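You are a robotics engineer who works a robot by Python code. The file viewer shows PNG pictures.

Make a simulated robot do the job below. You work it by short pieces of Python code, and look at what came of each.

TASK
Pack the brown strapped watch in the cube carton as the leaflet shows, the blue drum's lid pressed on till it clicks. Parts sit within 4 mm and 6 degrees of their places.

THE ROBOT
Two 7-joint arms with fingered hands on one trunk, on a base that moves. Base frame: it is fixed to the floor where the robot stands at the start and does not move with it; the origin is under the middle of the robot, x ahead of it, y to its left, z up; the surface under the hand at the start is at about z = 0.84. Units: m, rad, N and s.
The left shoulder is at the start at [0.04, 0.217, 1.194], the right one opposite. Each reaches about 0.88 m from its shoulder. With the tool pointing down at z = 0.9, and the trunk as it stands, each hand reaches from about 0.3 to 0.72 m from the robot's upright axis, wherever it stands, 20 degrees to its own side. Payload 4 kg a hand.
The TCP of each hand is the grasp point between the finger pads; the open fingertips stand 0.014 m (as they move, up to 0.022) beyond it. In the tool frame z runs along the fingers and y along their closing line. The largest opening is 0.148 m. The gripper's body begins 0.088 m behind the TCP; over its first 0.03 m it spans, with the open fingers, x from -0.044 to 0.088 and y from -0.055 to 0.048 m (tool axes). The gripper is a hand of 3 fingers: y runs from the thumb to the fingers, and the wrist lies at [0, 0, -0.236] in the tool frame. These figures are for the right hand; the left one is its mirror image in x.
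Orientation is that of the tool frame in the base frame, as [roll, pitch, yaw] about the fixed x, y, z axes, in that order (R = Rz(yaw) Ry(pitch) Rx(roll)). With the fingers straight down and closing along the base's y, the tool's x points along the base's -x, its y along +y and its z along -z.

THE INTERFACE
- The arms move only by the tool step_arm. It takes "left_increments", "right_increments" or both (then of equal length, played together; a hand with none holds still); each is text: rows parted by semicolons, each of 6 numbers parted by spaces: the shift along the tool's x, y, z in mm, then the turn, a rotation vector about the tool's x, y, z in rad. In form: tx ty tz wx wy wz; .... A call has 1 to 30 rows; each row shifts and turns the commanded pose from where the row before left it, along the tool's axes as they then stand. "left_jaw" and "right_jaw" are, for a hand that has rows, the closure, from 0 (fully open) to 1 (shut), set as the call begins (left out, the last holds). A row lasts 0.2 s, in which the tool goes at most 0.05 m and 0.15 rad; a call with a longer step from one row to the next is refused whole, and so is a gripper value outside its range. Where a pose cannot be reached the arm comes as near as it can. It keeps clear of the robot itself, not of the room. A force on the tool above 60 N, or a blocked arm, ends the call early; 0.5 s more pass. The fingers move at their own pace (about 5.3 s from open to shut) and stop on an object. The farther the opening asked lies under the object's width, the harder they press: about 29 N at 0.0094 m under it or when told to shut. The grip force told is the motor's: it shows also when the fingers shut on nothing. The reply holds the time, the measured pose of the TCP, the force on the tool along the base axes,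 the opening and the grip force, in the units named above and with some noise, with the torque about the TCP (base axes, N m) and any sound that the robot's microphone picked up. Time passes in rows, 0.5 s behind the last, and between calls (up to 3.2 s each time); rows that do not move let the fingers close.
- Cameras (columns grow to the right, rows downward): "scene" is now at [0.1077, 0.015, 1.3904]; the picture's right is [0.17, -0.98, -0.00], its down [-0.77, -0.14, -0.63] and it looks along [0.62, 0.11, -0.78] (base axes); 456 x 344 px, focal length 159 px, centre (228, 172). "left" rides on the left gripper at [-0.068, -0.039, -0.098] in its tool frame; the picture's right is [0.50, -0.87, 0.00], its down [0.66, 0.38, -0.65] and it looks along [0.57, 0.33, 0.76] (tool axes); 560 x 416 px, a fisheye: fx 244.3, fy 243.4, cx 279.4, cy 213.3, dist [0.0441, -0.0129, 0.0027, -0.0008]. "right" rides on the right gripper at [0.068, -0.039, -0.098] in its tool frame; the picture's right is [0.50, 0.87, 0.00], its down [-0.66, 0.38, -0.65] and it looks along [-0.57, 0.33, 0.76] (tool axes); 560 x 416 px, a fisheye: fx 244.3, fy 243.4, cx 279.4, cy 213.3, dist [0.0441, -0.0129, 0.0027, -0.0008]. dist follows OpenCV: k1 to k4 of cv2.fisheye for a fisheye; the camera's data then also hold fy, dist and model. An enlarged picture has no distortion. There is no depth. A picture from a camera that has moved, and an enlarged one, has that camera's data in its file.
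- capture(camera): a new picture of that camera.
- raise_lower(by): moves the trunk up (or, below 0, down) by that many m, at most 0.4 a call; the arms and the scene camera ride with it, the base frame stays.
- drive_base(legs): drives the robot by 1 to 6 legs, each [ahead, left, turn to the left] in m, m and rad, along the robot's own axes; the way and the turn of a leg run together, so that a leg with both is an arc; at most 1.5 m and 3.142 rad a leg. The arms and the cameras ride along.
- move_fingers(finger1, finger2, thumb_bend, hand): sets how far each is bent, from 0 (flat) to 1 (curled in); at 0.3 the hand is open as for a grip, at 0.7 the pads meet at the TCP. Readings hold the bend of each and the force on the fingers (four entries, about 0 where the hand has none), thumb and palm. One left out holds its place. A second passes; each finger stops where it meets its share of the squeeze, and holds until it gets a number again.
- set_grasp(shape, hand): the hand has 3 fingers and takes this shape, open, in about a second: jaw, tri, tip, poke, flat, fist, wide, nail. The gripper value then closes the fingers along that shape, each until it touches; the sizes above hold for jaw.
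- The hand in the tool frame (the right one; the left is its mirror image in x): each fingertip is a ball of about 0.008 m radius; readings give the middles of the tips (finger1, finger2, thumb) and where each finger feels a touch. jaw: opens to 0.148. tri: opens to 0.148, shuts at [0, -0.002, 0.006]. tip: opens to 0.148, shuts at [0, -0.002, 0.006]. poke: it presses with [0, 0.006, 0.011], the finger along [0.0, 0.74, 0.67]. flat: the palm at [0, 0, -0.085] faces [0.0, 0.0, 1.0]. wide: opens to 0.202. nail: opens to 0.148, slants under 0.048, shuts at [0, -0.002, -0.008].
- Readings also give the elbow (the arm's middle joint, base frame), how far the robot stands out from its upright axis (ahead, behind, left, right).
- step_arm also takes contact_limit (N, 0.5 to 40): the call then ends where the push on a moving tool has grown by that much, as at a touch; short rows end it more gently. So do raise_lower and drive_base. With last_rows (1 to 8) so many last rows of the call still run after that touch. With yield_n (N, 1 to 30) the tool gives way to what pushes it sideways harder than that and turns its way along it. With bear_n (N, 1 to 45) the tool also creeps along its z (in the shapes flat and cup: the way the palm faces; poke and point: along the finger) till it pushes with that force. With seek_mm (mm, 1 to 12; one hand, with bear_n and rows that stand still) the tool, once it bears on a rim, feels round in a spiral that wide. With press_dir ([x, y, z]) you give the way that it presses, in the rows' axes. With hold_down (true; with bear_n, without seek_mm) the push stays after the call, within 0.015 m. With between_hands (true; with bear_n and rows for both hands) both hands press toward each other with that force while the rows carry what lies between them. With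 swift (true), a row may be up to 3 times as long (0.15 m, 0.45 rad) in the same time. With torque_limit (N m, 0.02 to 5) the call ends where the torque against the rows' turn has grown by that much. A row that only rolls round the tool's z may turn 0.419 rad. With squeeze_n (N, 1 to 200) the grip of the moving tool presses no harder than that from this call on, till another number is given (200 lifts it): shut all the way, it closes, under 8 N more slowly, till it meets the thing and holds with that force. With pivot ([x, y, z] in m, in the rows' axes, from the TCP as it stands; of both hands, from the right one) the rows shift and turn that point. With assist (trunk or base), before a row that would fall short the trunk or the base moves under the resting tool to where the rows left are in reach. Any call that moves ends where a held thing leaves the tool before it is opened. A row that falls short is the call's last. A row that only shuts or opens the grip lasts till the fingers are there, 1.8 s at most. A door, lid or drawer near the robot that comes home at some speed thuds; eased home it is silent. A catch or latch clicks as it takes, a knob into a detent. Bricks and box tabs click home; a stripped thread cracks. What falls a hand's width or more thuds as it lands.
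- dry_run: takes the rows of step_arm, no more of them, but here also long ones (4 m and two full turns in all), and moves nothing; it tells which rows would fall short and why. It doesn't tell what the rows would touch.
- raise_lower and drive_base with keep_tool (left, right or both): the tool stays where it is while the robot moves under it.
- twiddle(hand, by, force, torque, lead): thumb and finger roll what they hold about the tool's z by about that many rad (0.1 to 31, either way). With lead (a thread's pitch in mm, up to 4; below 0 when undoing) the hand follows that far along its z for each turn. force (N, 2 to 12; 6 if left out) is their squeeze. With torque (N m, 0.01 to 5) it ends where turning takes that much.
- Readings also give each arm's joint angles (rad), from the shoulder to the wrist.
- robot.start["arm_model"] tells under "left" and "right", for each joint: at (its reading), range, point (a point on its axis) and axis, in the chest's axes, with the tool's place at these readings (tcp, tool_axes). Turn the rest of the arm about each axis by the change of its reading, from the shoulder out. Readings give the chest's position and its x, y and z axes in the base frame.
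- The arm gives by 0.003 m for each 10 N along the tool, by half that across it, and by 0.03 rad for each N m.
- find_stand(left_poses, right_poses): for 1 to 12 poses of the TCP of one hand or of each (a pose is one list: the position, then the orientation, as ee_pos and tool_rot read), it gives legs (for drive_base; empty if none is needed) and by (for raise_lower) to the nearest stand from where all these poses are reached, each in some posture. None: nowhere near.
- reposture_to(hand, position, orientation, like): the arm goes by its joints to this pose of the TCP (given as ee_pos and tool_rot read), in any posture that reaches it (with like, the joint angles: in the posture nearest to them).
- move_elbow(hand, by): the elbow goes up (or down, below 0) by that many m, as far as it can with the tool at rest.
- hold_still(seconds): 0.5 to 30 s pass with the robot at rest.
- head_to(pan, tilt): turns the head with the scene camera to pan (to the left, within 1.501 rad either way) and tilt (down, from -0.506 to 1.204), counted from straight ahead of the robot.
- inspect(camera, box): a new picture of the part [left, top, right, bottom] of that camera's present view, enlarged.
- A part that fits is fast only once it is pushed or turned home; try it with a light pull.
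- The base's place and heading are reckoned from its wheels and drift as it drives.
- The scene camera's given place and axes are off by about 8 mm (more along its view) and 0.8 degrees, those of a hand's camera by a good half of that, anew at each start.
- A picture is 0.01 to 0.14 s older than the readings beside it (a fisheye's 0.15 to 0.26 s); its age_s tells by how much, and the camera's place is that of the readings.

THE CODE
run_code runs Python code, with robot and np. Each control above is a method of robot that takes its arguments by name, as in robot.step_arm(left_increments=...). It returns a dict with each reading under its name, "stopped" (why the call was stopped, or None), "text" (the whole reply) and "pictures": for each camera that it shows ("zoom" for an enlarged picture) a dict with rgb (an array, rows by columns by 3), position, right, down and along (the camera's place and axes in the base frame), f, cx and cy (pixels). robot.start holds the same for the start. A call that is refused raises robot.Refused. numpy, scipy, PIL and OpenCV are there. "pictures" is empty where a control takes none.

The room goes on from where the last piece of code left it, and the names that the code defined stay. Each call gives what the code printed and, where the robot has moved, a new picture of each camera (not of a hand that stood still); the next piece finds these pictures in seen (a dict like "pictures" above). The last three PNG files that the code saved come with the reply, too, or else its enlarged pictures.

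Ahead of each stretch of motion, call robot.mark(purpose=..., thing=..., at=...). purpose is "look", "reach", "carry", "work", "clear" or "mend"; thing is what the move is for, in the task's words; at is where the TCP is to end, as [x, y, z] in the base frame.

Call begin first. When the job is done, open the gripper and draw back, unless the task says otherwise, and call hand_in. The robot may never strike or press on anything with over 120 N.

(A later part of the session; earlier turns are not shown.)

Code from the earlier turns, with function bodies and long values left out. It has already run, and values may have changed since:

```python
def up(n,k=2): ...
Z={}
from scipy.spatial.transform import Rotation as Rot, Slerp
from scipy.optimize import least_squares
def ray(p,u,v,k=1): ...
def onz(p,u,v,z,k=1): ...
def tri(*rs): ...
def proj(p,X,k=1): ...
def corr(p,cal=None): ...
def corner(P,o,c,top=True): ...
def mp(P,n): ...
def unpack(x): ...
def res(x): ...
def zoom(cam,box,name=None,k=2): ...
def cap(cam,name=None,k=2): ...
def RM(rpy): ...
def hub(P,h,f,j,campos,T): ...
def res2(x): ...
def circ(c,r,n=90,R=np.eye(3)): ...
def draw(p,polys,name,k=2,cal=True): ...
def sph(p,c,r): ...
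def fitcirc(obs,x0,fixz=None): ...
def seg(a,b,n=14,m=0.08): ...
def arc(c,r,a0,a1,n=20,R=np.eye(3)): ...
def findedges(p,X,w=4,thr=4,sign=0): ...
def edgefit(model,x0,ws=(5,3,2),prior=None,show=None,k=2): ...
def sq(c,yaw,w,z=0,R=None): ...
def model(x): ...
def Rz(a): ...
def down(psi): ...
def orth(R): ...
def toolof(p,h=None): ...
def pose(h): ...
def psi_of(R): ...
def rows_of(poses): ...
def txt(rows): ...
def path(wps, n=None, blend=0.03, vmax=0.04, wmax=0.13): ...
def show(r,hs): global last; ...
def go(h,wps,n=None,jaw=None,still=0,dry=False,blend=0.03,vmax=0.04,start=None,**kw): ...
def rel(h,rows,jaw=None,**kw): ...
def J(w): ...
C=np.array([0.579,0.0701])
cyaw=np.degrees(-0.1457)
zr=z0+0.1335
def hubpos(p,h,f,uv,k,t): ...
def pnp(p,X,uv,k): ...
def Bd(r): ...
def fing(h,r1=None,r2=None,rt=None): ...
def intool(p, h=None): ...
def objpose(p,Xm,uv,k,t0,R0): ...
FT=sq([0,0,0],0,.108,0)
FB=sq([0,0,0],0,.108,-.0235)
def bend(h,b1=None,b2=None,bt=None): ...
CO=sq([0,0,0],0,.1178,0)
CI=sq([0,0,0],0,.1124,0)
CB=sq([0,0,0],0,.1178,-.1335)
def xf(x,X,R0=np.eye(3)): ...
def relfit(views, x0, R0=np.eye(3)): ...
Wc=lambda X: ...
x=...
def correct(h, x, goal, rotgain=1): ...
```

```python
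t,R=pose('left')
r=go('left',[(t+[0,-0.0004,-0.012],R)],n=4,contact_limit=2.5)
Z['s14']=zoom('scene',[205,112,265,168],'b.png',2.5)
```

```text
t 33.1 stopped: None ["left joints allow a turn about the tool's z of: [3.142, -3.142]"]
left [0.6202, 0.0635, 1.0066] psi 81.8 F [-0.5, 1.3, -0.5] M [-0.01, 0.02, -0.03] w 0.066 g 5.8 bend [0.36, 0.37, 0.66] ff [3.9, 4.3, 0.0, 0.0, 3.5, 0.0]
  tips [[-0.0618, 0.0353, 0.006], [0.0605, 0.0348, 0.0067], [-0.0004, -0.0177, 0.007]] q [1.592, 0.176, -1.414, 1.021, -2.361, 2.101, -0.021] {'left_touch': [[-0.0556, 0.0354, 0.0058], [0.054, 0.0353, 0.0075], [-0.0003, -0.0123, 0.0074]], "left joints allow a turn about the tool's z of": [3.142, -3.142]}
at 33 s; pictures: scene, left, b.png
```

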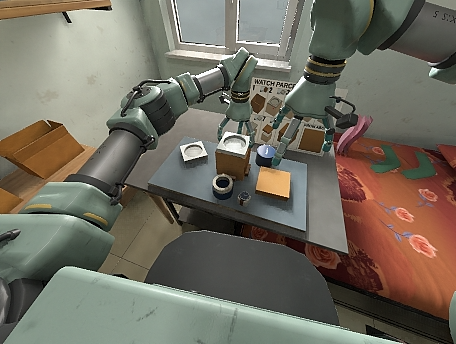

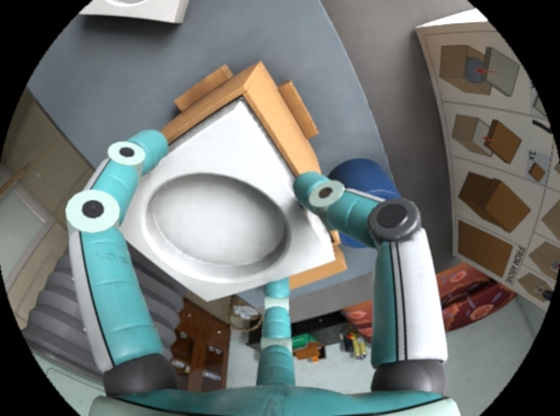

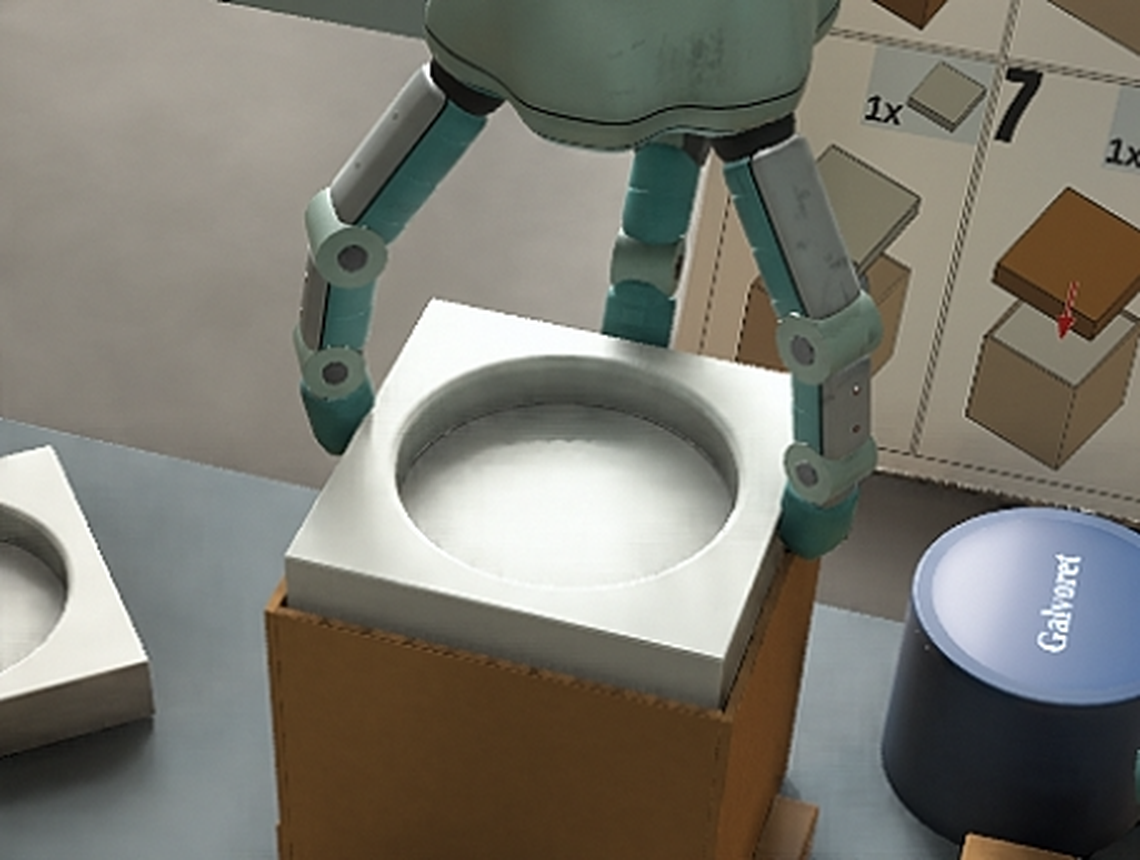

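```python
t,R=pose('left')
robot.mark(purpose='clear',thing='bottom foam insert',at=list(t))
r=fing('left',.078,.078,.027)
Z['l15z']=zoom('left',[110,50,450,310],'a.png',2)
Z['r15']=zoom('right',[268,198,380,278],'b.png',2)
```

```text
t 34.4 stopped: None ['heard: thud']
left [0.6203, 0.0637, 1.0066] psi 81.8 F [-0.4, 0.4, -1.1] M [0.03, -0.03, -0.02] w 0.0809 g 0.1 bend [0.33, 0.33, 0.59] ff [0.0, 0.0, 0.0, 0.0, 0.1, 0.0]
  tips [[-0.0674, 0.0394, 0.0063], [0.0655, 0.0385, 0.0074], [0.0, -0.03, 0.0067]] q [1.593, 0.176, -1.414, 1.021, -2.36, 2.101, -0.021] {'left_mean force': [-0.09, -0.02, 0.34]}
  radii [0.0781 0.076  0.03  ]
at 34 s; pictures: scene, left, a.png, b.png
```

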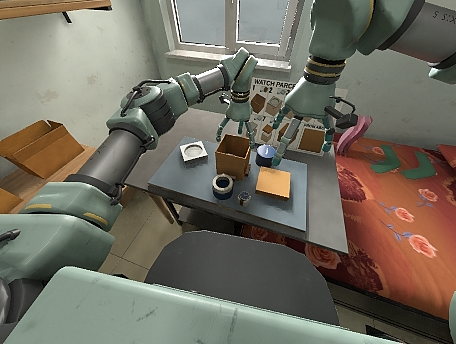

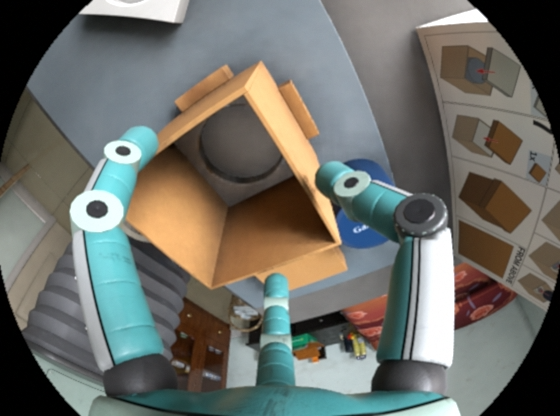

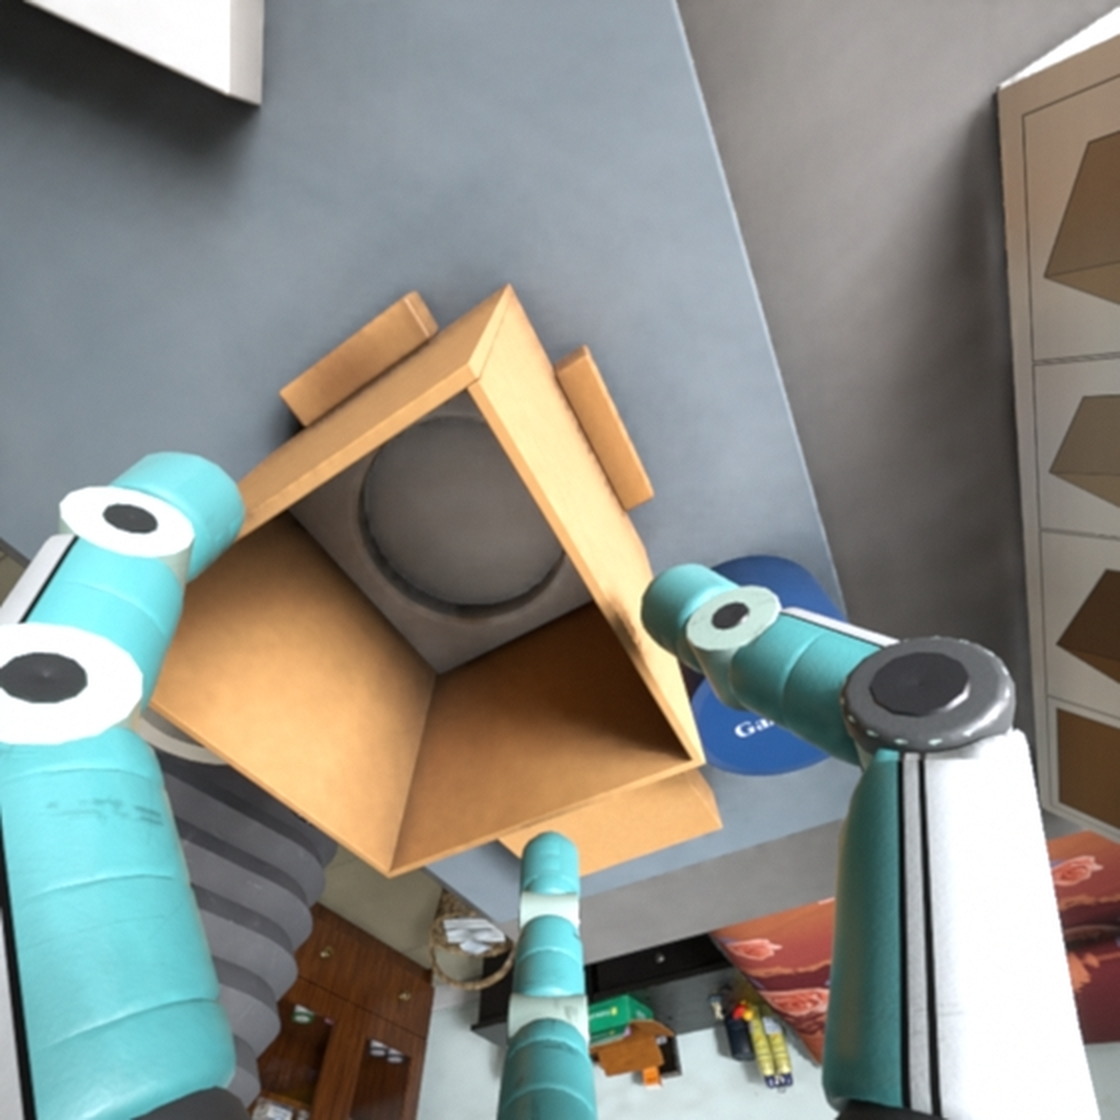

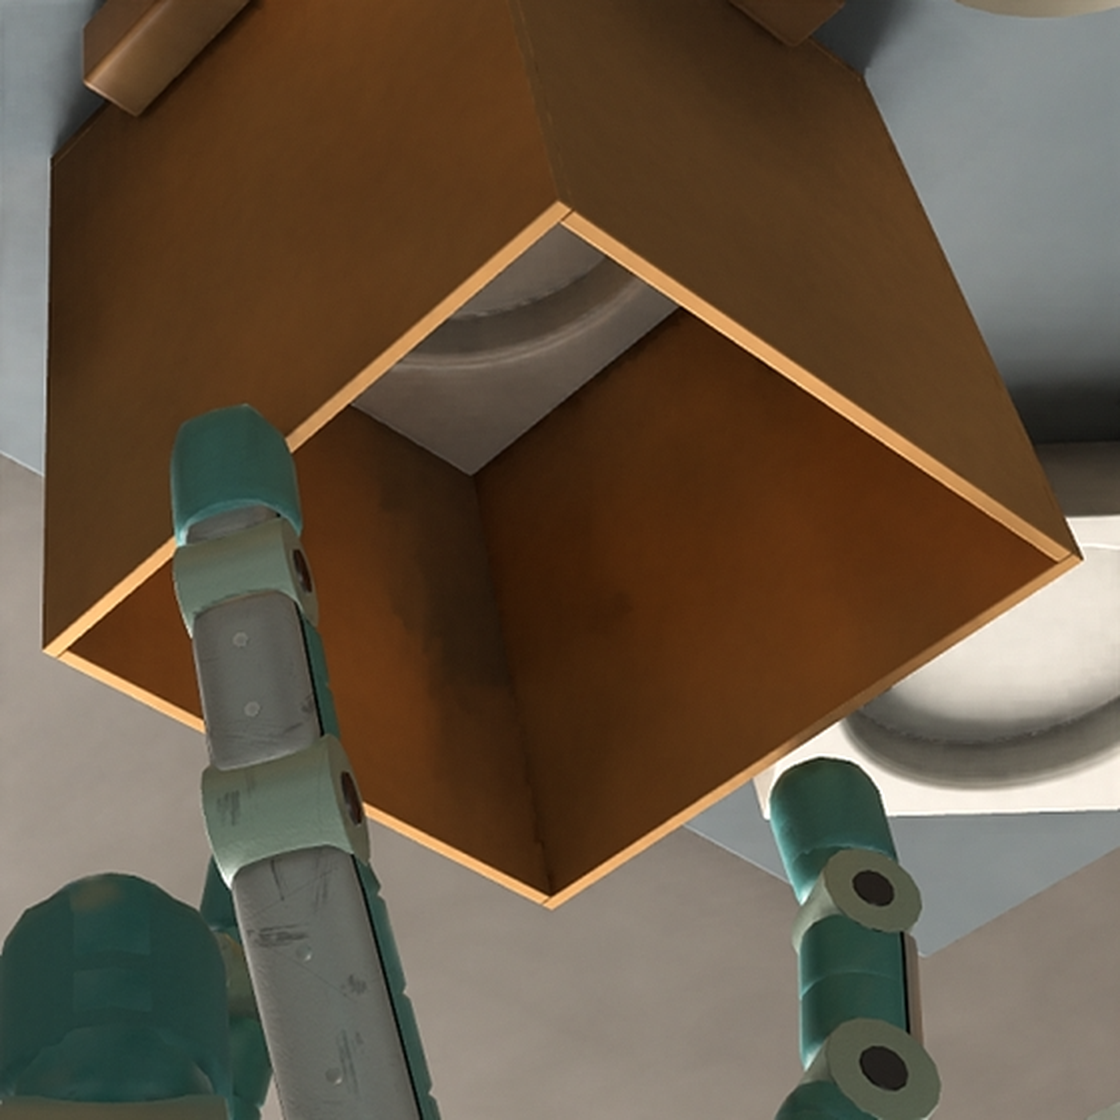

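```python
oc,Rc_=objpose(Z['l15z'],[CI[0],CO[1],CO[2],CB[0],CI[1],CI[2]],[(467,388),(705,763),(389,877),(509,283),(692,760),(391,870)],2,[0,0.04,.016],down(90).T)
q=corr(intool(Z['l15z']))
def incarton(u,v,z):
    o,d=ray(q,u,v,2);o=Rc_.T@(o-oc);d=Rc_.T@d;return o+d*(z-o[2])/d[2]
print([incarton(u,v,-.1335+.0027+.0235) for u,v in[(439,673),(289,510),(590,598)]])
pts=np.array([incarton(u,v,-.1335+.0027+.0098) for u,v in[(366,510),(385,560),(425,594),(470,604),(520,591),(555,565),(385,450),(450,417)]])
print(least_squares(lambda x:np.hypot(*(pts[:,:2]-x[:2]).T)-x[2],[0,0,.04]).x)
for n,f,rt,D,M in[('l10z','1',.0805,(115,510),(50,675)),('l15z','1',.078,(130,517),(43,676)),('l12z','1',.0712,(144,521),(27,676)),('l9z','1',.06,(187,533),(50,674)),('l8z','1',.039,(294,566),(138,674)),('l6z','1',.0268,(364,596),(210,683)),('l10z','t',.0325,(761,603),(957,680)),('l6z','t',.0248,(701,628),(888,684)),('l12z','t',.0177,(666,640),(837,694))]:
    d=hubpos(Z[n],'left',f,D,2,.0083);m=hubpos(Z[n],'left',f,M,2,.0089 if f=='1' else .0096)
    print(f,rt,d,m,np.linalg.norm(d-m),np.linalg.norm(d-[rt,.006]))
```

```text
in tool [0.0003 0.0419 0.0162] psi rel 90.23 up [ 0.0133 -0.0131 -0.9998] res [-0.1  0.2 -0.2 -0.5  0.3 -0.6  0.1  0.1  0.7  0.2 -0.8  0.6]
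[array([-0.0531, -0.0549, -0.1073]), array([-0.054 ,  0.0412, -0.1073]), array([ 0.0308, -0.0541, -0.1073])]
[-0.0007 -0.0018  0.0418]
1 0.0805 [ 0.0778 -0.0157] [ 0.067  -0.0478] 0.033890328227713575 0.021845192706382088
1 0.078 [ 0.0758 -0.0158] [ 0.0674 -0.0482] 0.033518157058544086 0.02188090802294183
1 0.0712 [ 0.0742 -0.0153] [ 0.0684 -0.0489] 0.0340733727349628 0.02150245604395262
1 0.06 [ 0.069  -0.0137] [ 0.067  -0.0477] 0.03401721343863523 0.021659352517138967
1 0.039 [ 0.0541 -0.01  ] [ 0.0605 -0.0435] 0.03410331578461432 0.02204919233814306
1 0.0268 [ 0.0423 -0.0096] [ 0.0537 -0.041 ] 0.03340595208849083 0.02198090934619237
t 0.0325 [ 0.0452 -0.0135] [ 0.0602 -0.0443] 0.03426094245250675 0.02325751289933293
t 0.0248 [ 0.0348 -0.0132] [ 0.0539 -0.0412] 0.03396518338022387 0.021627539741220773
t 0.0177 [ 0.0284 -0.0123] [ 0.0483 -0.0399] 0.03400086823325893 0.021209464752069244
at 34 s; pictures: none, as the robot has not moved
```

```python
def Rx(d): return Rot.from_euler('x',d,degrees=True).as_matrix()
Db=np.array([.4485,.093,.9185]);G=np.array([0,.0263,.006]);RB=down(cyaw+45)@Rx(-5)
tgB=Db-[0,0,.008]-RB@G
t,R=pose('left')
robot.mark(purpose='reach',thing="blue drum's base",at=list(tgB))
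wp=[(t+[-.005,0,.035],R),([.50,.07,1.04],down(48)@Rx(-4)),(tgB+[0,0,.10],RB),(tgB+[0,0,.04],RB)]
go('left',wp,dry=True)
r=go('left',wp,n=11,blend=0.025,squeeze_n=24)
r=show(robot.set_grasp(shape='flat',hand='left'),['left'])
r=fing('left',.063,.063)
Z['l16z']=zoom('left',[110,50,450,310],'a.png',2)
```

```text
12 every row is in reach
left fingertips at the last pose, as now bent (base frame): [[0.497, 0.14, 0.952], [0.389, 0.06, 0.95], [0.484, 0.045, 0.945]]
t 37.0 stopped: None ["left joints allow a turn about the tool's z of: [2.967, -3.665]"]
left [0.4672, 0.068, 0.9554] psi 36.9 F [0.0, 0.6, 0.1] M [0.02, 0.0, 0.03] w 0.0807 g 0.1 bend [0.32, 0.32, 0.59] ff [0.0, 0.0, 0.0, 0.0, 0.0, 0.1]
  tips [[-0.0676, 0.0387, 0.0066], [0.068, 0.0389, 0.0062], [0.0004, -0.0294, 0.0059]] q [1.522, 0.365, -1.511, 1.752, -2.292, 2.1, -0.253] {"left joints allow a turn about the tool's z of": [2.967, -3.665]}
t 37.9 stopped: None []
left [0.4662, 0.0682, 0.9532] psi 36.6 F [0.1, -1.4, 0.4] M [0.0, 0.0, -0.01] w 0.0 g 0.1 bend [0.61, 0.61, 0.8] ff [0.1, 0.0, 0.0, 0.0, 0.0, 0.0]
  tips [[-0.0124, 0.0123, 0.0149], [0.0155, 0.0084, 0.0153], [0.0007, 0.0328, -0.0107]] q [1.522, 0.365, -1.513, 1.752, -2.29, 2.096, -0.262] {}
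t 40.1 stopped: None []
left [0.4665, 0.0675, 0.9541] psi 36.6 F [-0.7, 0.6, -0.4] M [0.02, 0.01, 0.01] w 0.0413 g 0.0 bend [0.41, 0.4, 0.83] ff [0.1, 0.0, 0.0, 0.1, 0.0, 0.0]
  tips [[-0.0543, 0.031, 0.0066], [0.0549, 0.0311, 0.0067], [0.0004, 0.0338, -0.0103]] q [1.524, 0.363, -1.513, 1.745, -2.288, 2.096, -0.265] {'left_mean force': [-0.25, 0.07, 0.06]}
  radii [0.0625 0.0631 0.0338]
at 40 s; pictures: scene, left, a.png
```

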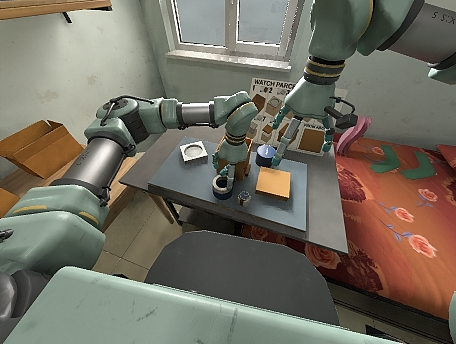

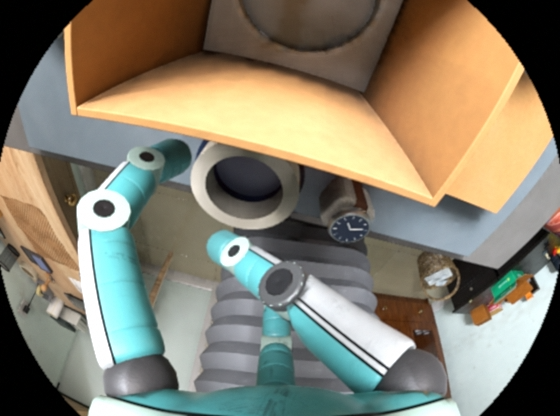

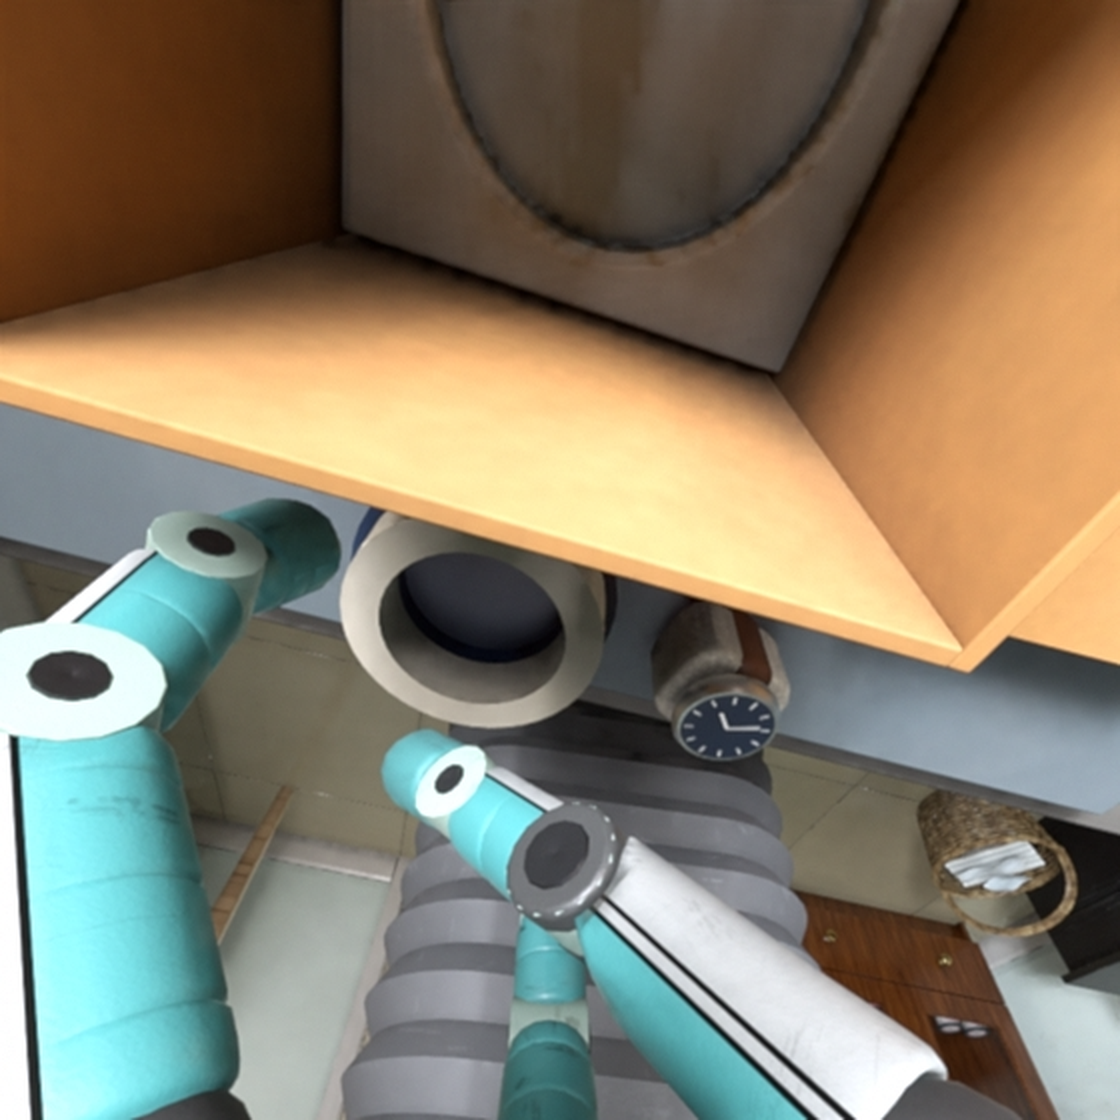

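```python
p=Z['l16z']
x=edgefit(lambda x:[(p,arc(x,.0376,70,290,40)),(p,arc(x,.0268,50,310,40))],Db,ws=(10,5,2),show=[(p,'a.png')])
t,R=pose('left');q=corr(p);print(t,q['position'],R.T@(x-t))
print('rim NR corner',onz(q,970,671,zr,2),Wc(CO[2]))
Z['s16']=zoom('scene',[200,135,270,210],'b.png',2.5)
Dm=x
```

```text
fit [0.4485 0.0941 0.9184] sd [0.0002 0.0001 0.0002] n 79 med 0.02
[0.4671 0.0697 0.9551] [0.5515 0.071  1.0467] [0.0005 0.0273 0.0392]
rim NR corner [0.5128 0.0215 0.9918] [0.5122 0.0204 0.9918]
at 40 s; pictures: a.png, b.png
```

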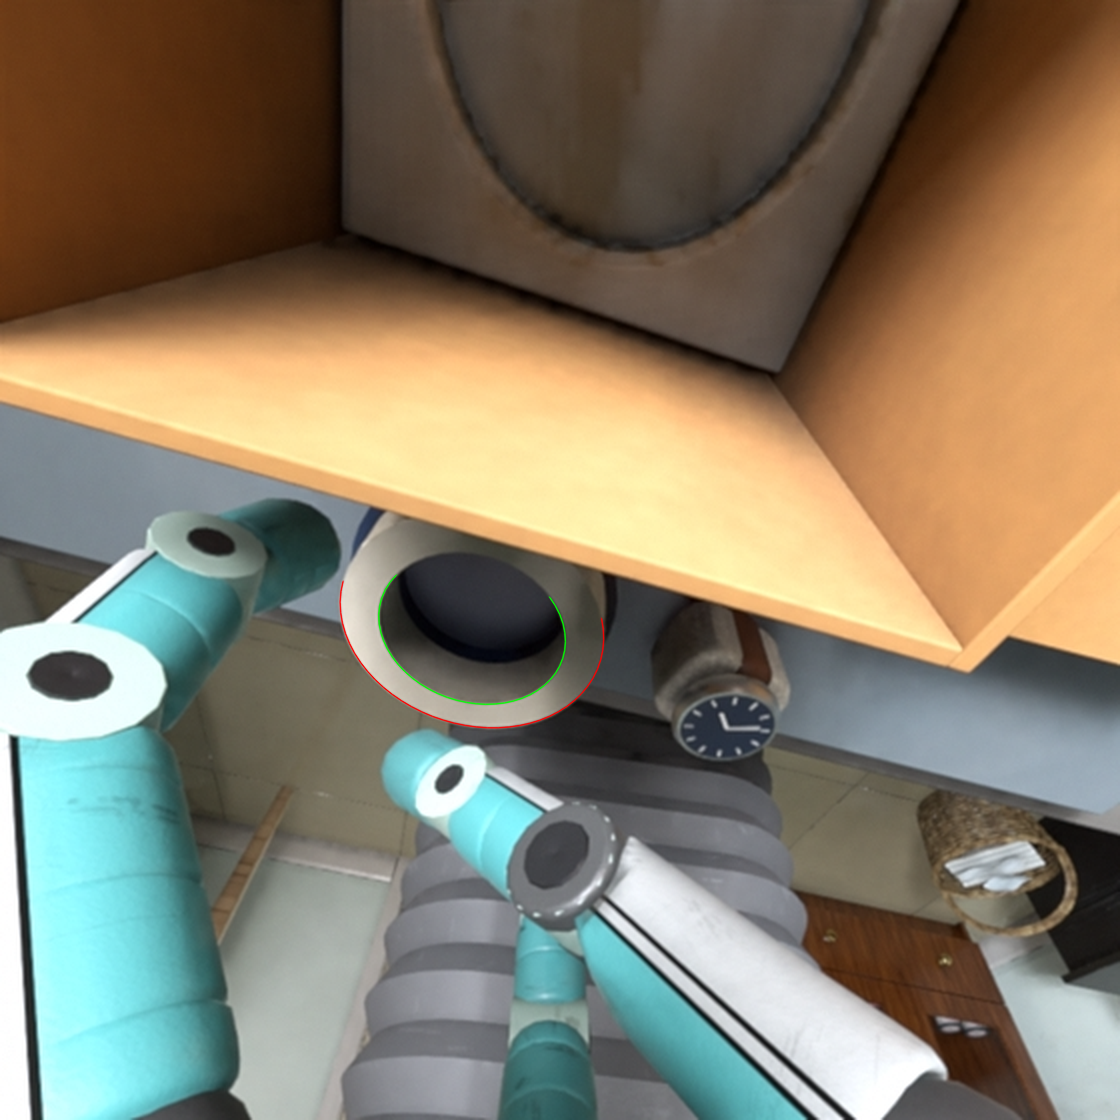

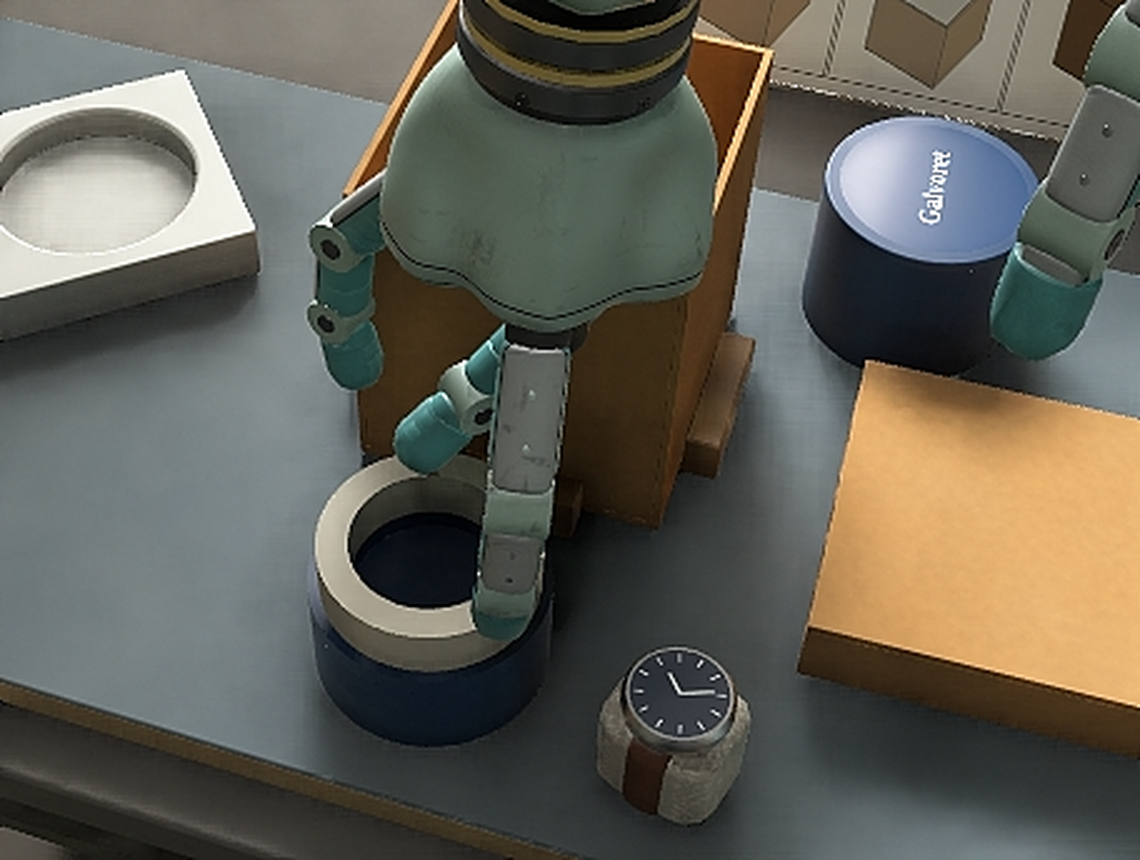

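```python
tgB=Dm-[0,0,.008]-RB@G
r=go('left',[(tgB,RB)],n=6,contact_limit=3)
if r['stopped'] is None:
    r=fing('left',.04,.04)
Z['s17']=zoom('scene',[200,145,260,210],'b.png',2.5)
print(pose('left'))
```

```text
t 42.4 stopped: None ["left joints allow a turn about the tool's z of: [2.967, -3.491]"]
left [0.4639, 0.0716, 0.9125] psi 37.0 F [-0.5, -0.1, 0.3] M [0.01, 0.02, 0.04] w 0.0422 g 0.0 bend [0.4, 0.4, 0.83] ff [0.0, 0.0, 0.1, 0.1, 0.1, 0.0]
  tips [[-0.0529, 0.0325, 0.0055], [0.0545, 0.0317, 0.0061], [0.0004, 0.0338, -0.0103]] q [1.447, 0.374, -1.541, 1.752, -2.332, 2.033, -0.227] {"left joints allow a turn about the tool's z of": [2.967, -3.491]}
t 43.4 stopped: None []
left [0.4639, 0.0715, 0.9125] psi 37.0 F [-0.2, -0.5, -0.1] M [-0.01, 0.0, 0.01] w 0.0328 g 8.2 bend [0.49, 0.49, 0.83] ff [7.9, 7.9, 0.0, 0.1, 0.0, 0.1]
  tips [[-0.0423, 0.02, 0.0062], [0.0431, 0.0201, 0.0075], [0.0004, 0.0338, -0.0103]] q [1.447, 0.374, -1.541, 1.752, -2.332, 2.033, -0.227] {'left_mean force': [-0.16, -0.04, 0.12], 'left_touch': [[-0.0373, 0.0201, 0.0074], [0.0371, 0.0197, 0.0068], None]}
  radii [0.0468 0.0476 0.0338]
(array([0.4658, 0.0735, 0.9132]), array([[-0.7986, -0.5997, -0.0506],
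       [-0.6018,  0.7956,  0.0701],
       [-0.0018,  0.0865, -0.9963]]))
at 43 s; pictures: scene, left, b.png
```

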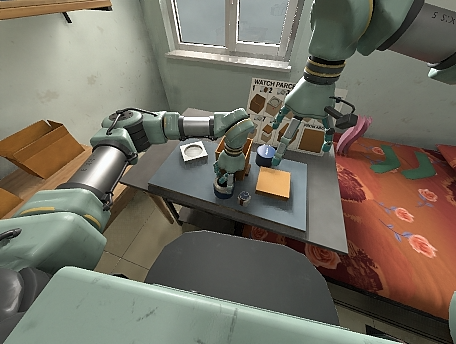

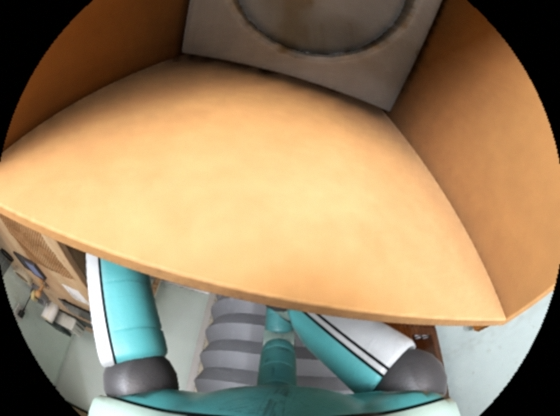

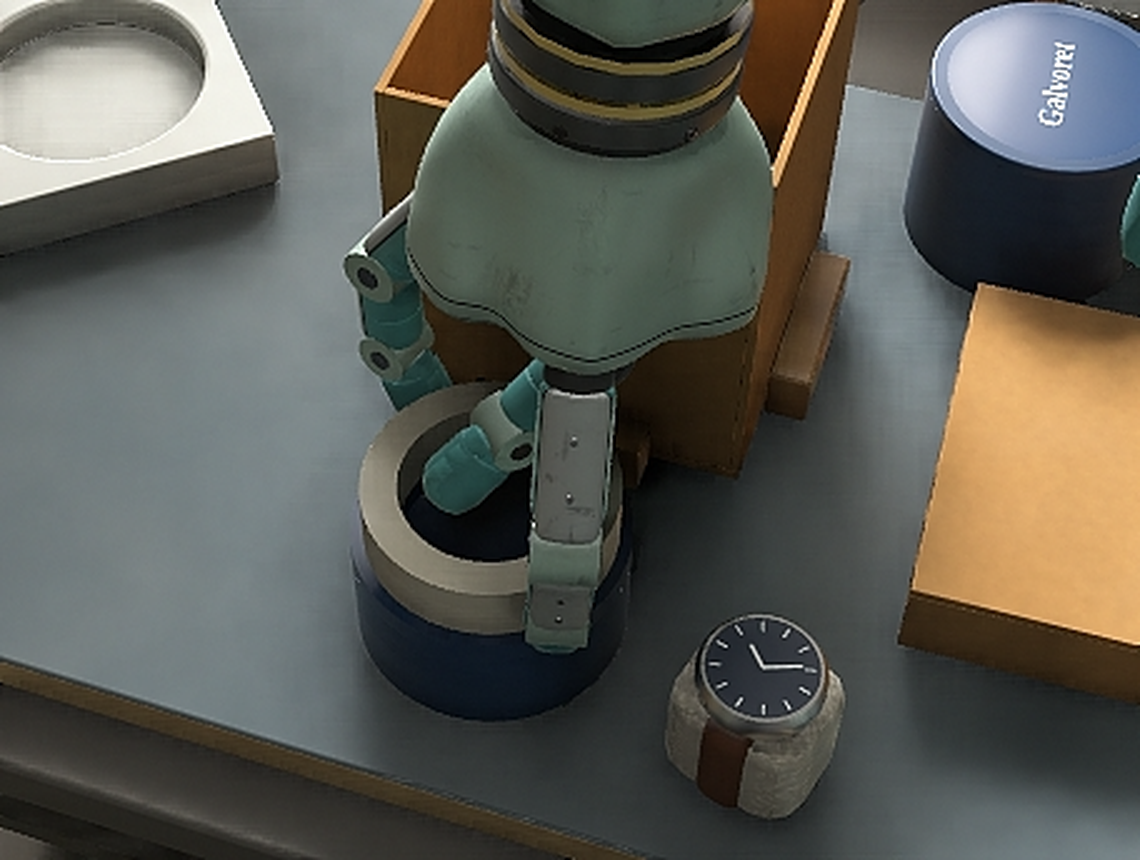

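```python
t,R=pose('left');G=np.array([0,.0205,.007])
tg=Wc([0,-.001,.015])-RB@G
robot.mark(purpose='carry',thing="blue drum's base",at=list(Wc([0,-.001,-.069])-RB@G))
r=go('left',[([t[0],t[1],1.085],RB),([tg[0],tg[1],1.085],RB),(tg,RB)],n=18,blend=0.03)
Z['l18z']=zoom('left',[110,50,450,310],'a.png',2)
Z['s18']=zoom('scene',[205,112,265,168],'b.png',2.5)
```

```text
t 47.9 stopped: None ["left joints allow a turn about the tool's z of: [2.269, -4.014]"]
left [0.5903, 0.0494, 1.0125] psi 36.5 F [-0.6, 0.5, 0.2] M [-0.03, -0.04, 0.01] w 0.0327 g 8.3 bend [0.49, 0.49, 0.83] ff [8.0, 8.0, 0.0, 0.0, 0.0, 0.0]
  tips [[-0.0423, 0.02, 0.0062], [0.0431, 0.0201, 0.0075], [0.0004, 0.0338, -0.0103]] q [1.684, 0.134, -1.597, 1.052, -2.192, 2.103, -0.735] {'left_touch': [[-0.0367, 0.0195, 0.0058], [0.0366, 0.0204, 0.0069], None], "left joints allow a turn about the tool's z of": [2.269, -4.014]}
at 48 s; pictures: scene, left, a.png, b.png
```

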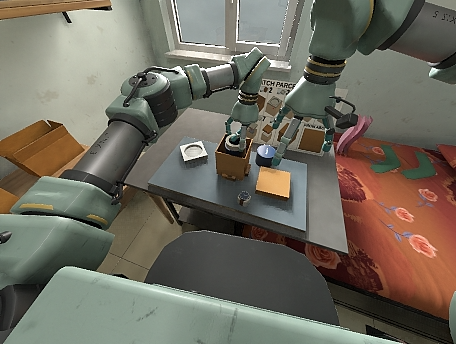

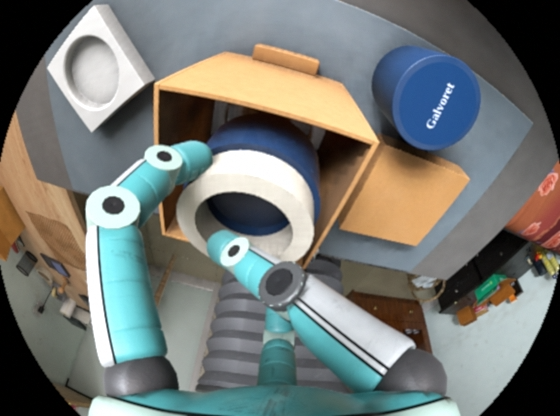

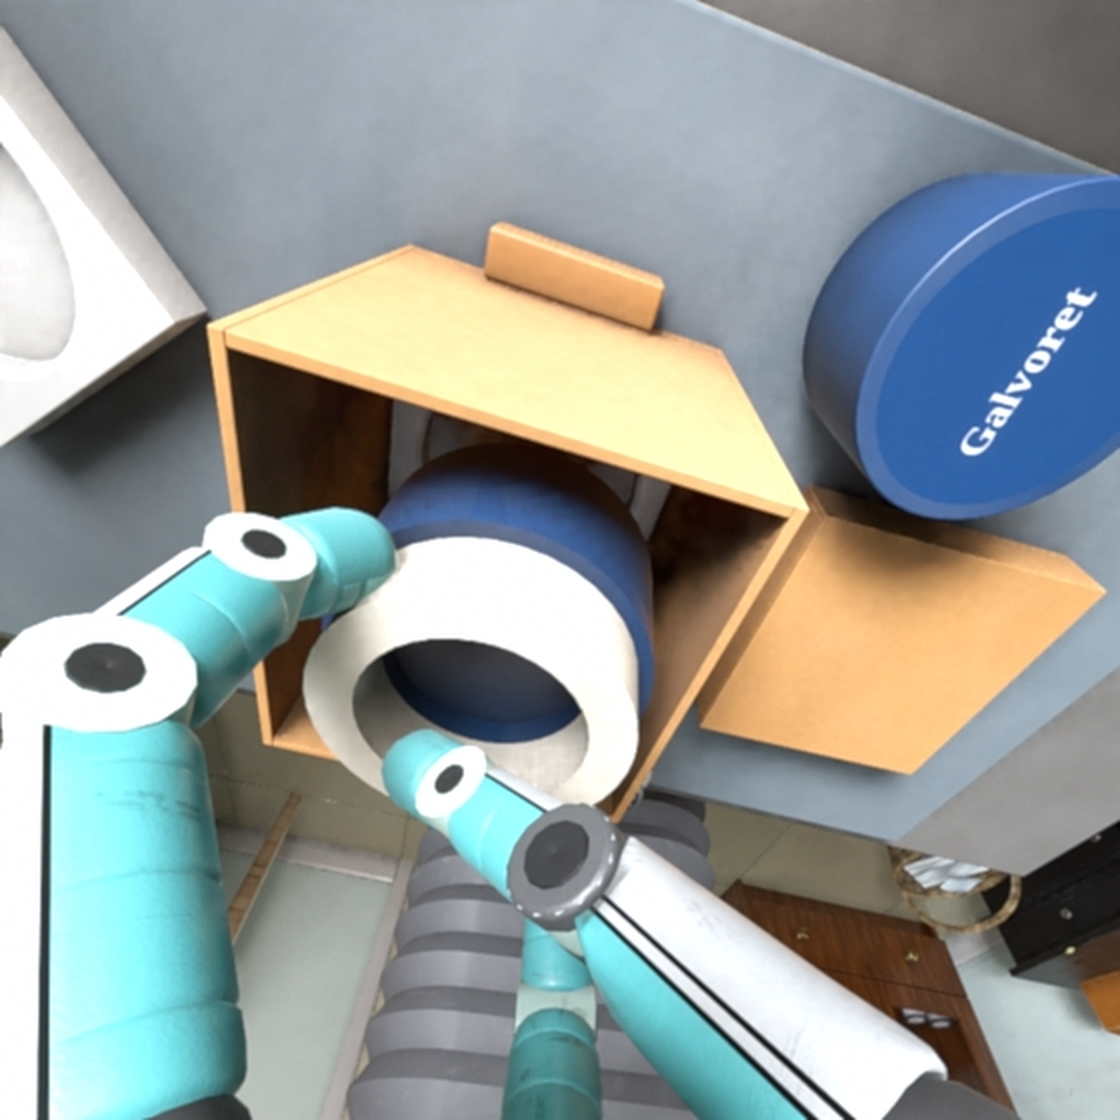

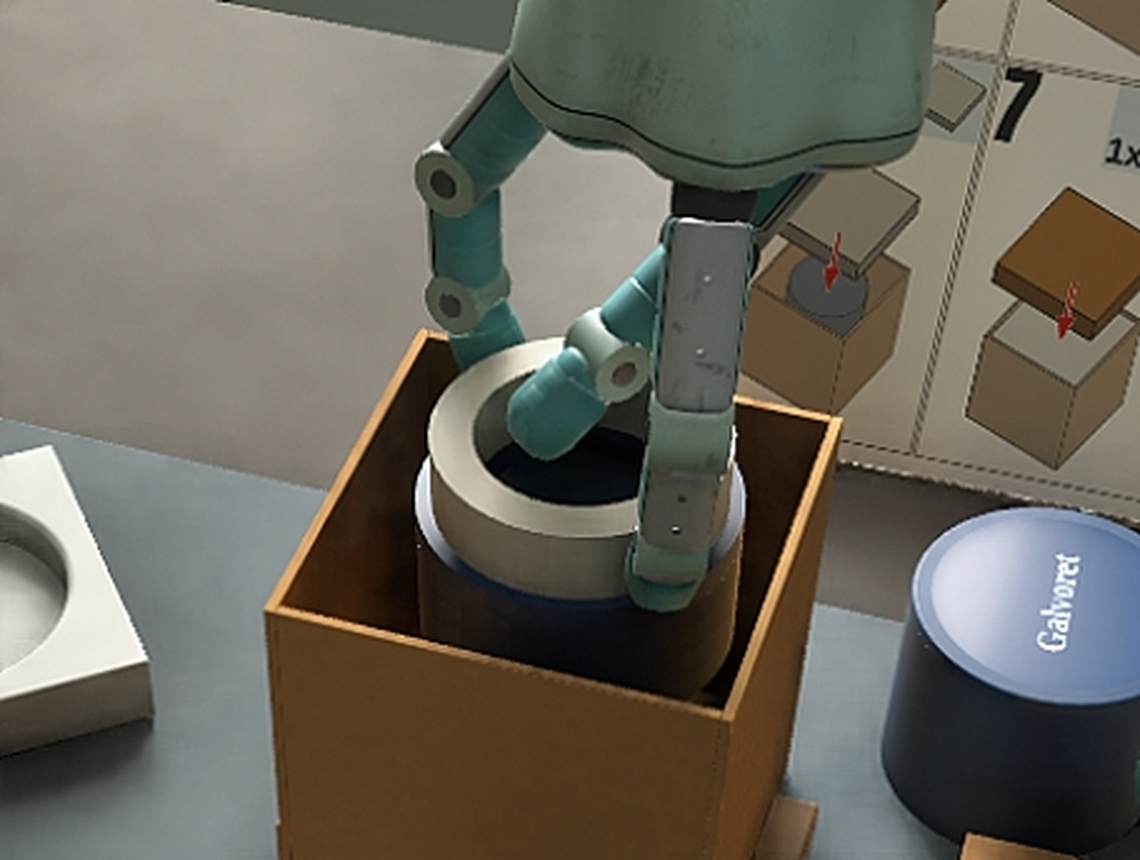

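```python
def dpoly(uv,pts):
    pts=np.array(pts,float);a=uv[:-1];d=uv[1:]-a;L=(d**2).sum(1)+1e-12
    s=np.clip(((pts[:,None]-a)*d).sum(2)/L,0,1);e=pts[:,None]-a-s[...,None]*d;i=(e**2).sum(2).argmin(1)
    e=e[np.arange(len(pts)),i];return (e[:,0]*d[i,1]-e[:,1]*d[i,0])/np.sqrt(L[i])
def relfit2(views,x0,tiltprior=0.05):
    # views: (pic,k,carton pts,uv,[(radius,z or None for side outline,pixels)])
    Rc=Rz(np.radians(cyaw));c0=np.array([*C,zr])
    def r(x):
        o=[[x[5]/.001],x[3:5]/tiltprior]
        for i,(p,k,Xc,uc,cs) in enumerate(views):
            e=x[6+6*i:12+6*i];W=lambda X:xf(e,X,Rc)+c0;q=corr(p)
            o.append((proj(q,W(Xc),k)-np.array(uc)).ravel()/1.5)
            for rad,z,pts in cs:
                if z is None:
                    a,b=W(xf(x,[[0,0,0],[0,0,-1]]))
                    for u,v in pts:
                        oo,d=ray(q,u,v,k);n=np.cross(d,b-a);n/=np.linalg.norm(n)
                        o.append([(abs(n@(a-oo))-rad)*q['f']*k/np.linalg.norm(a-oo)/1.5])
                else: o.append(dpoly(proj(q,W(xf(x,circ([0,0,z],rad,180))),k),pts)/1.5)
            o.append(e/(np.array([.001]*3+[.004]*3) if p['cam']=='scene' else np.array([.004]*3+[.008]*3)))
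        return np.concatenate(o)
    s=least_squares(r,np.r_[x0,np.zeros(3+6*len(views))],x_scale=.001,loss='soft_l1')
    sd=np.sqrt(np.diag(np.linalg.pinv(s.jac.T@s.jac)))
    print('obj in carton',s.x[:6],'sd',sd[:6]);print(' cams',s.x[6:].reshape(-1,6));print(' res',np.round(s.fun,1));return s.x[:6]
x=relfit2([(Z['l18z'],2,[CO[0],CI[0],CO[1],CI[1],CO[3],CB[0],CB[1]],[(207,325),(226,346),(809,511),(788,518),(262,744),(412,244),(722,349)],
 [(.0376,0,[(303,695),(320,742),(360,780),(636,750),(615,791)]),(.0268,0,[(353,700),(385,655),(455,639),(540,668),(587,735)]),(.0376,-.0195,[(465,537),(540,553),(610,603)]),(.0413,-.0605,[(510,444),(440,459),(610,488)])]),
(Z['s18'],2.5,[CO[3],CO[2],CO[0],CO[1]],[(264,611),(732,721),(420,328),(843,418)],
 [(.0376,0,[(427,437),(470,367),(550,338),(480,511),(580,537)]),(.0268,0,[(472,430),(520,491),(590,507)]),(.0413,None,[(418,600),(740,570)]),(.0376,-.0195,[(500,578),(580,599)])])],[0,0,.023])
print('bottom',xf(x,[0,0,-.0605]))
print('M',hubpos(Z['l18z'],'left','1',(104,667),2,.0089+.002))
```

```text
obj in carton [-0.0006 -0.0036  0.0266 -0.0155 -0.0207 -0.    ] sd [0.0002 0.0003 0.0003 0.0082 0.0061 0.001 ]
 cams [[ 0.0007  0.0023 -0.0005 -0.0004 -0.0018  0.0003]
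 [ 0.     -0.     -0.0002  0.0001 -0.0003  0.0003]]
 res [-0.  -0.3 -0.4 -0.3 -0.5 -1.1 -0.2  0.4 -0.2  1.5  0.6  1.1 -0.5 -1.7  0.6  0.4  1.4 -0.4 -1.8 -0.7  0.2 -1.4  0.4  1.1 -0.3  0.9  1.1 -1.3 -1.1 -0.6 -1.2
  1.1 -1.2  0.2  0.6 -0.1 -0.  -0.2  0.  -0.8 -0.   0.3  1.  -0.   0.6  0.  -0.  -0.9  0.5  0.5 -0.3 -0.1 -0.4  1.  -0.8  1.1  0.9  1.8 -1.1  0.  -0.  -0.2
  0.  -0.1  0.1]
bottom [ 0.0007 -0.0046 -0.0339]
M [ 0.0629 -0.0459]
at 48 s; pictures: none, as the robot has not moved
```

```python
r=go('left',[correct('left',x,[-.0003,-.0012,-.040],0.7)],n=7,contact_limit=3)
Z['l19z']=zoom('left',[110,50,450,330],'a.png',2)
Z['s19']=zoom('scene',[205,118,265,174],'b.png',2.5)
Z['r19']=zoom('right',[268,198,380,278],'c.png',2)
```

```text
t 51.1 stopped: None ["left joints allow a turn about the tool's z of: [2.269, -4.014]"]
left [0.5903, 0.0501, 0.9465] psi 36.6 F [-1.0, 0.0, -1.8] M [0.0, 0.03, -0.02] w 0.0327 g 7.8 bend [0.49, 0.49, 0.83] ff [8.0, 8.0, 0.0, 0.0, 0.0, 0.0]
  tips [[-0.0423, 0.02, 0.0062], [0.0431, 0.0201, 0.0075], [0.0004, 0.0338, -0.0103]] q [1.571, 0.133, -1.611, 1.047, -2.213, 2.004, -0.682] {'left_touch': [[-0.0379, 0.0205, 0.0067], [0.0382, 0.0207, 0.0071], None], "left joints allow a turn about the tool's z of": [2.269, -4.014]}
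at 51 s; pictures: scene, left, a.png, b.png, c.png
```

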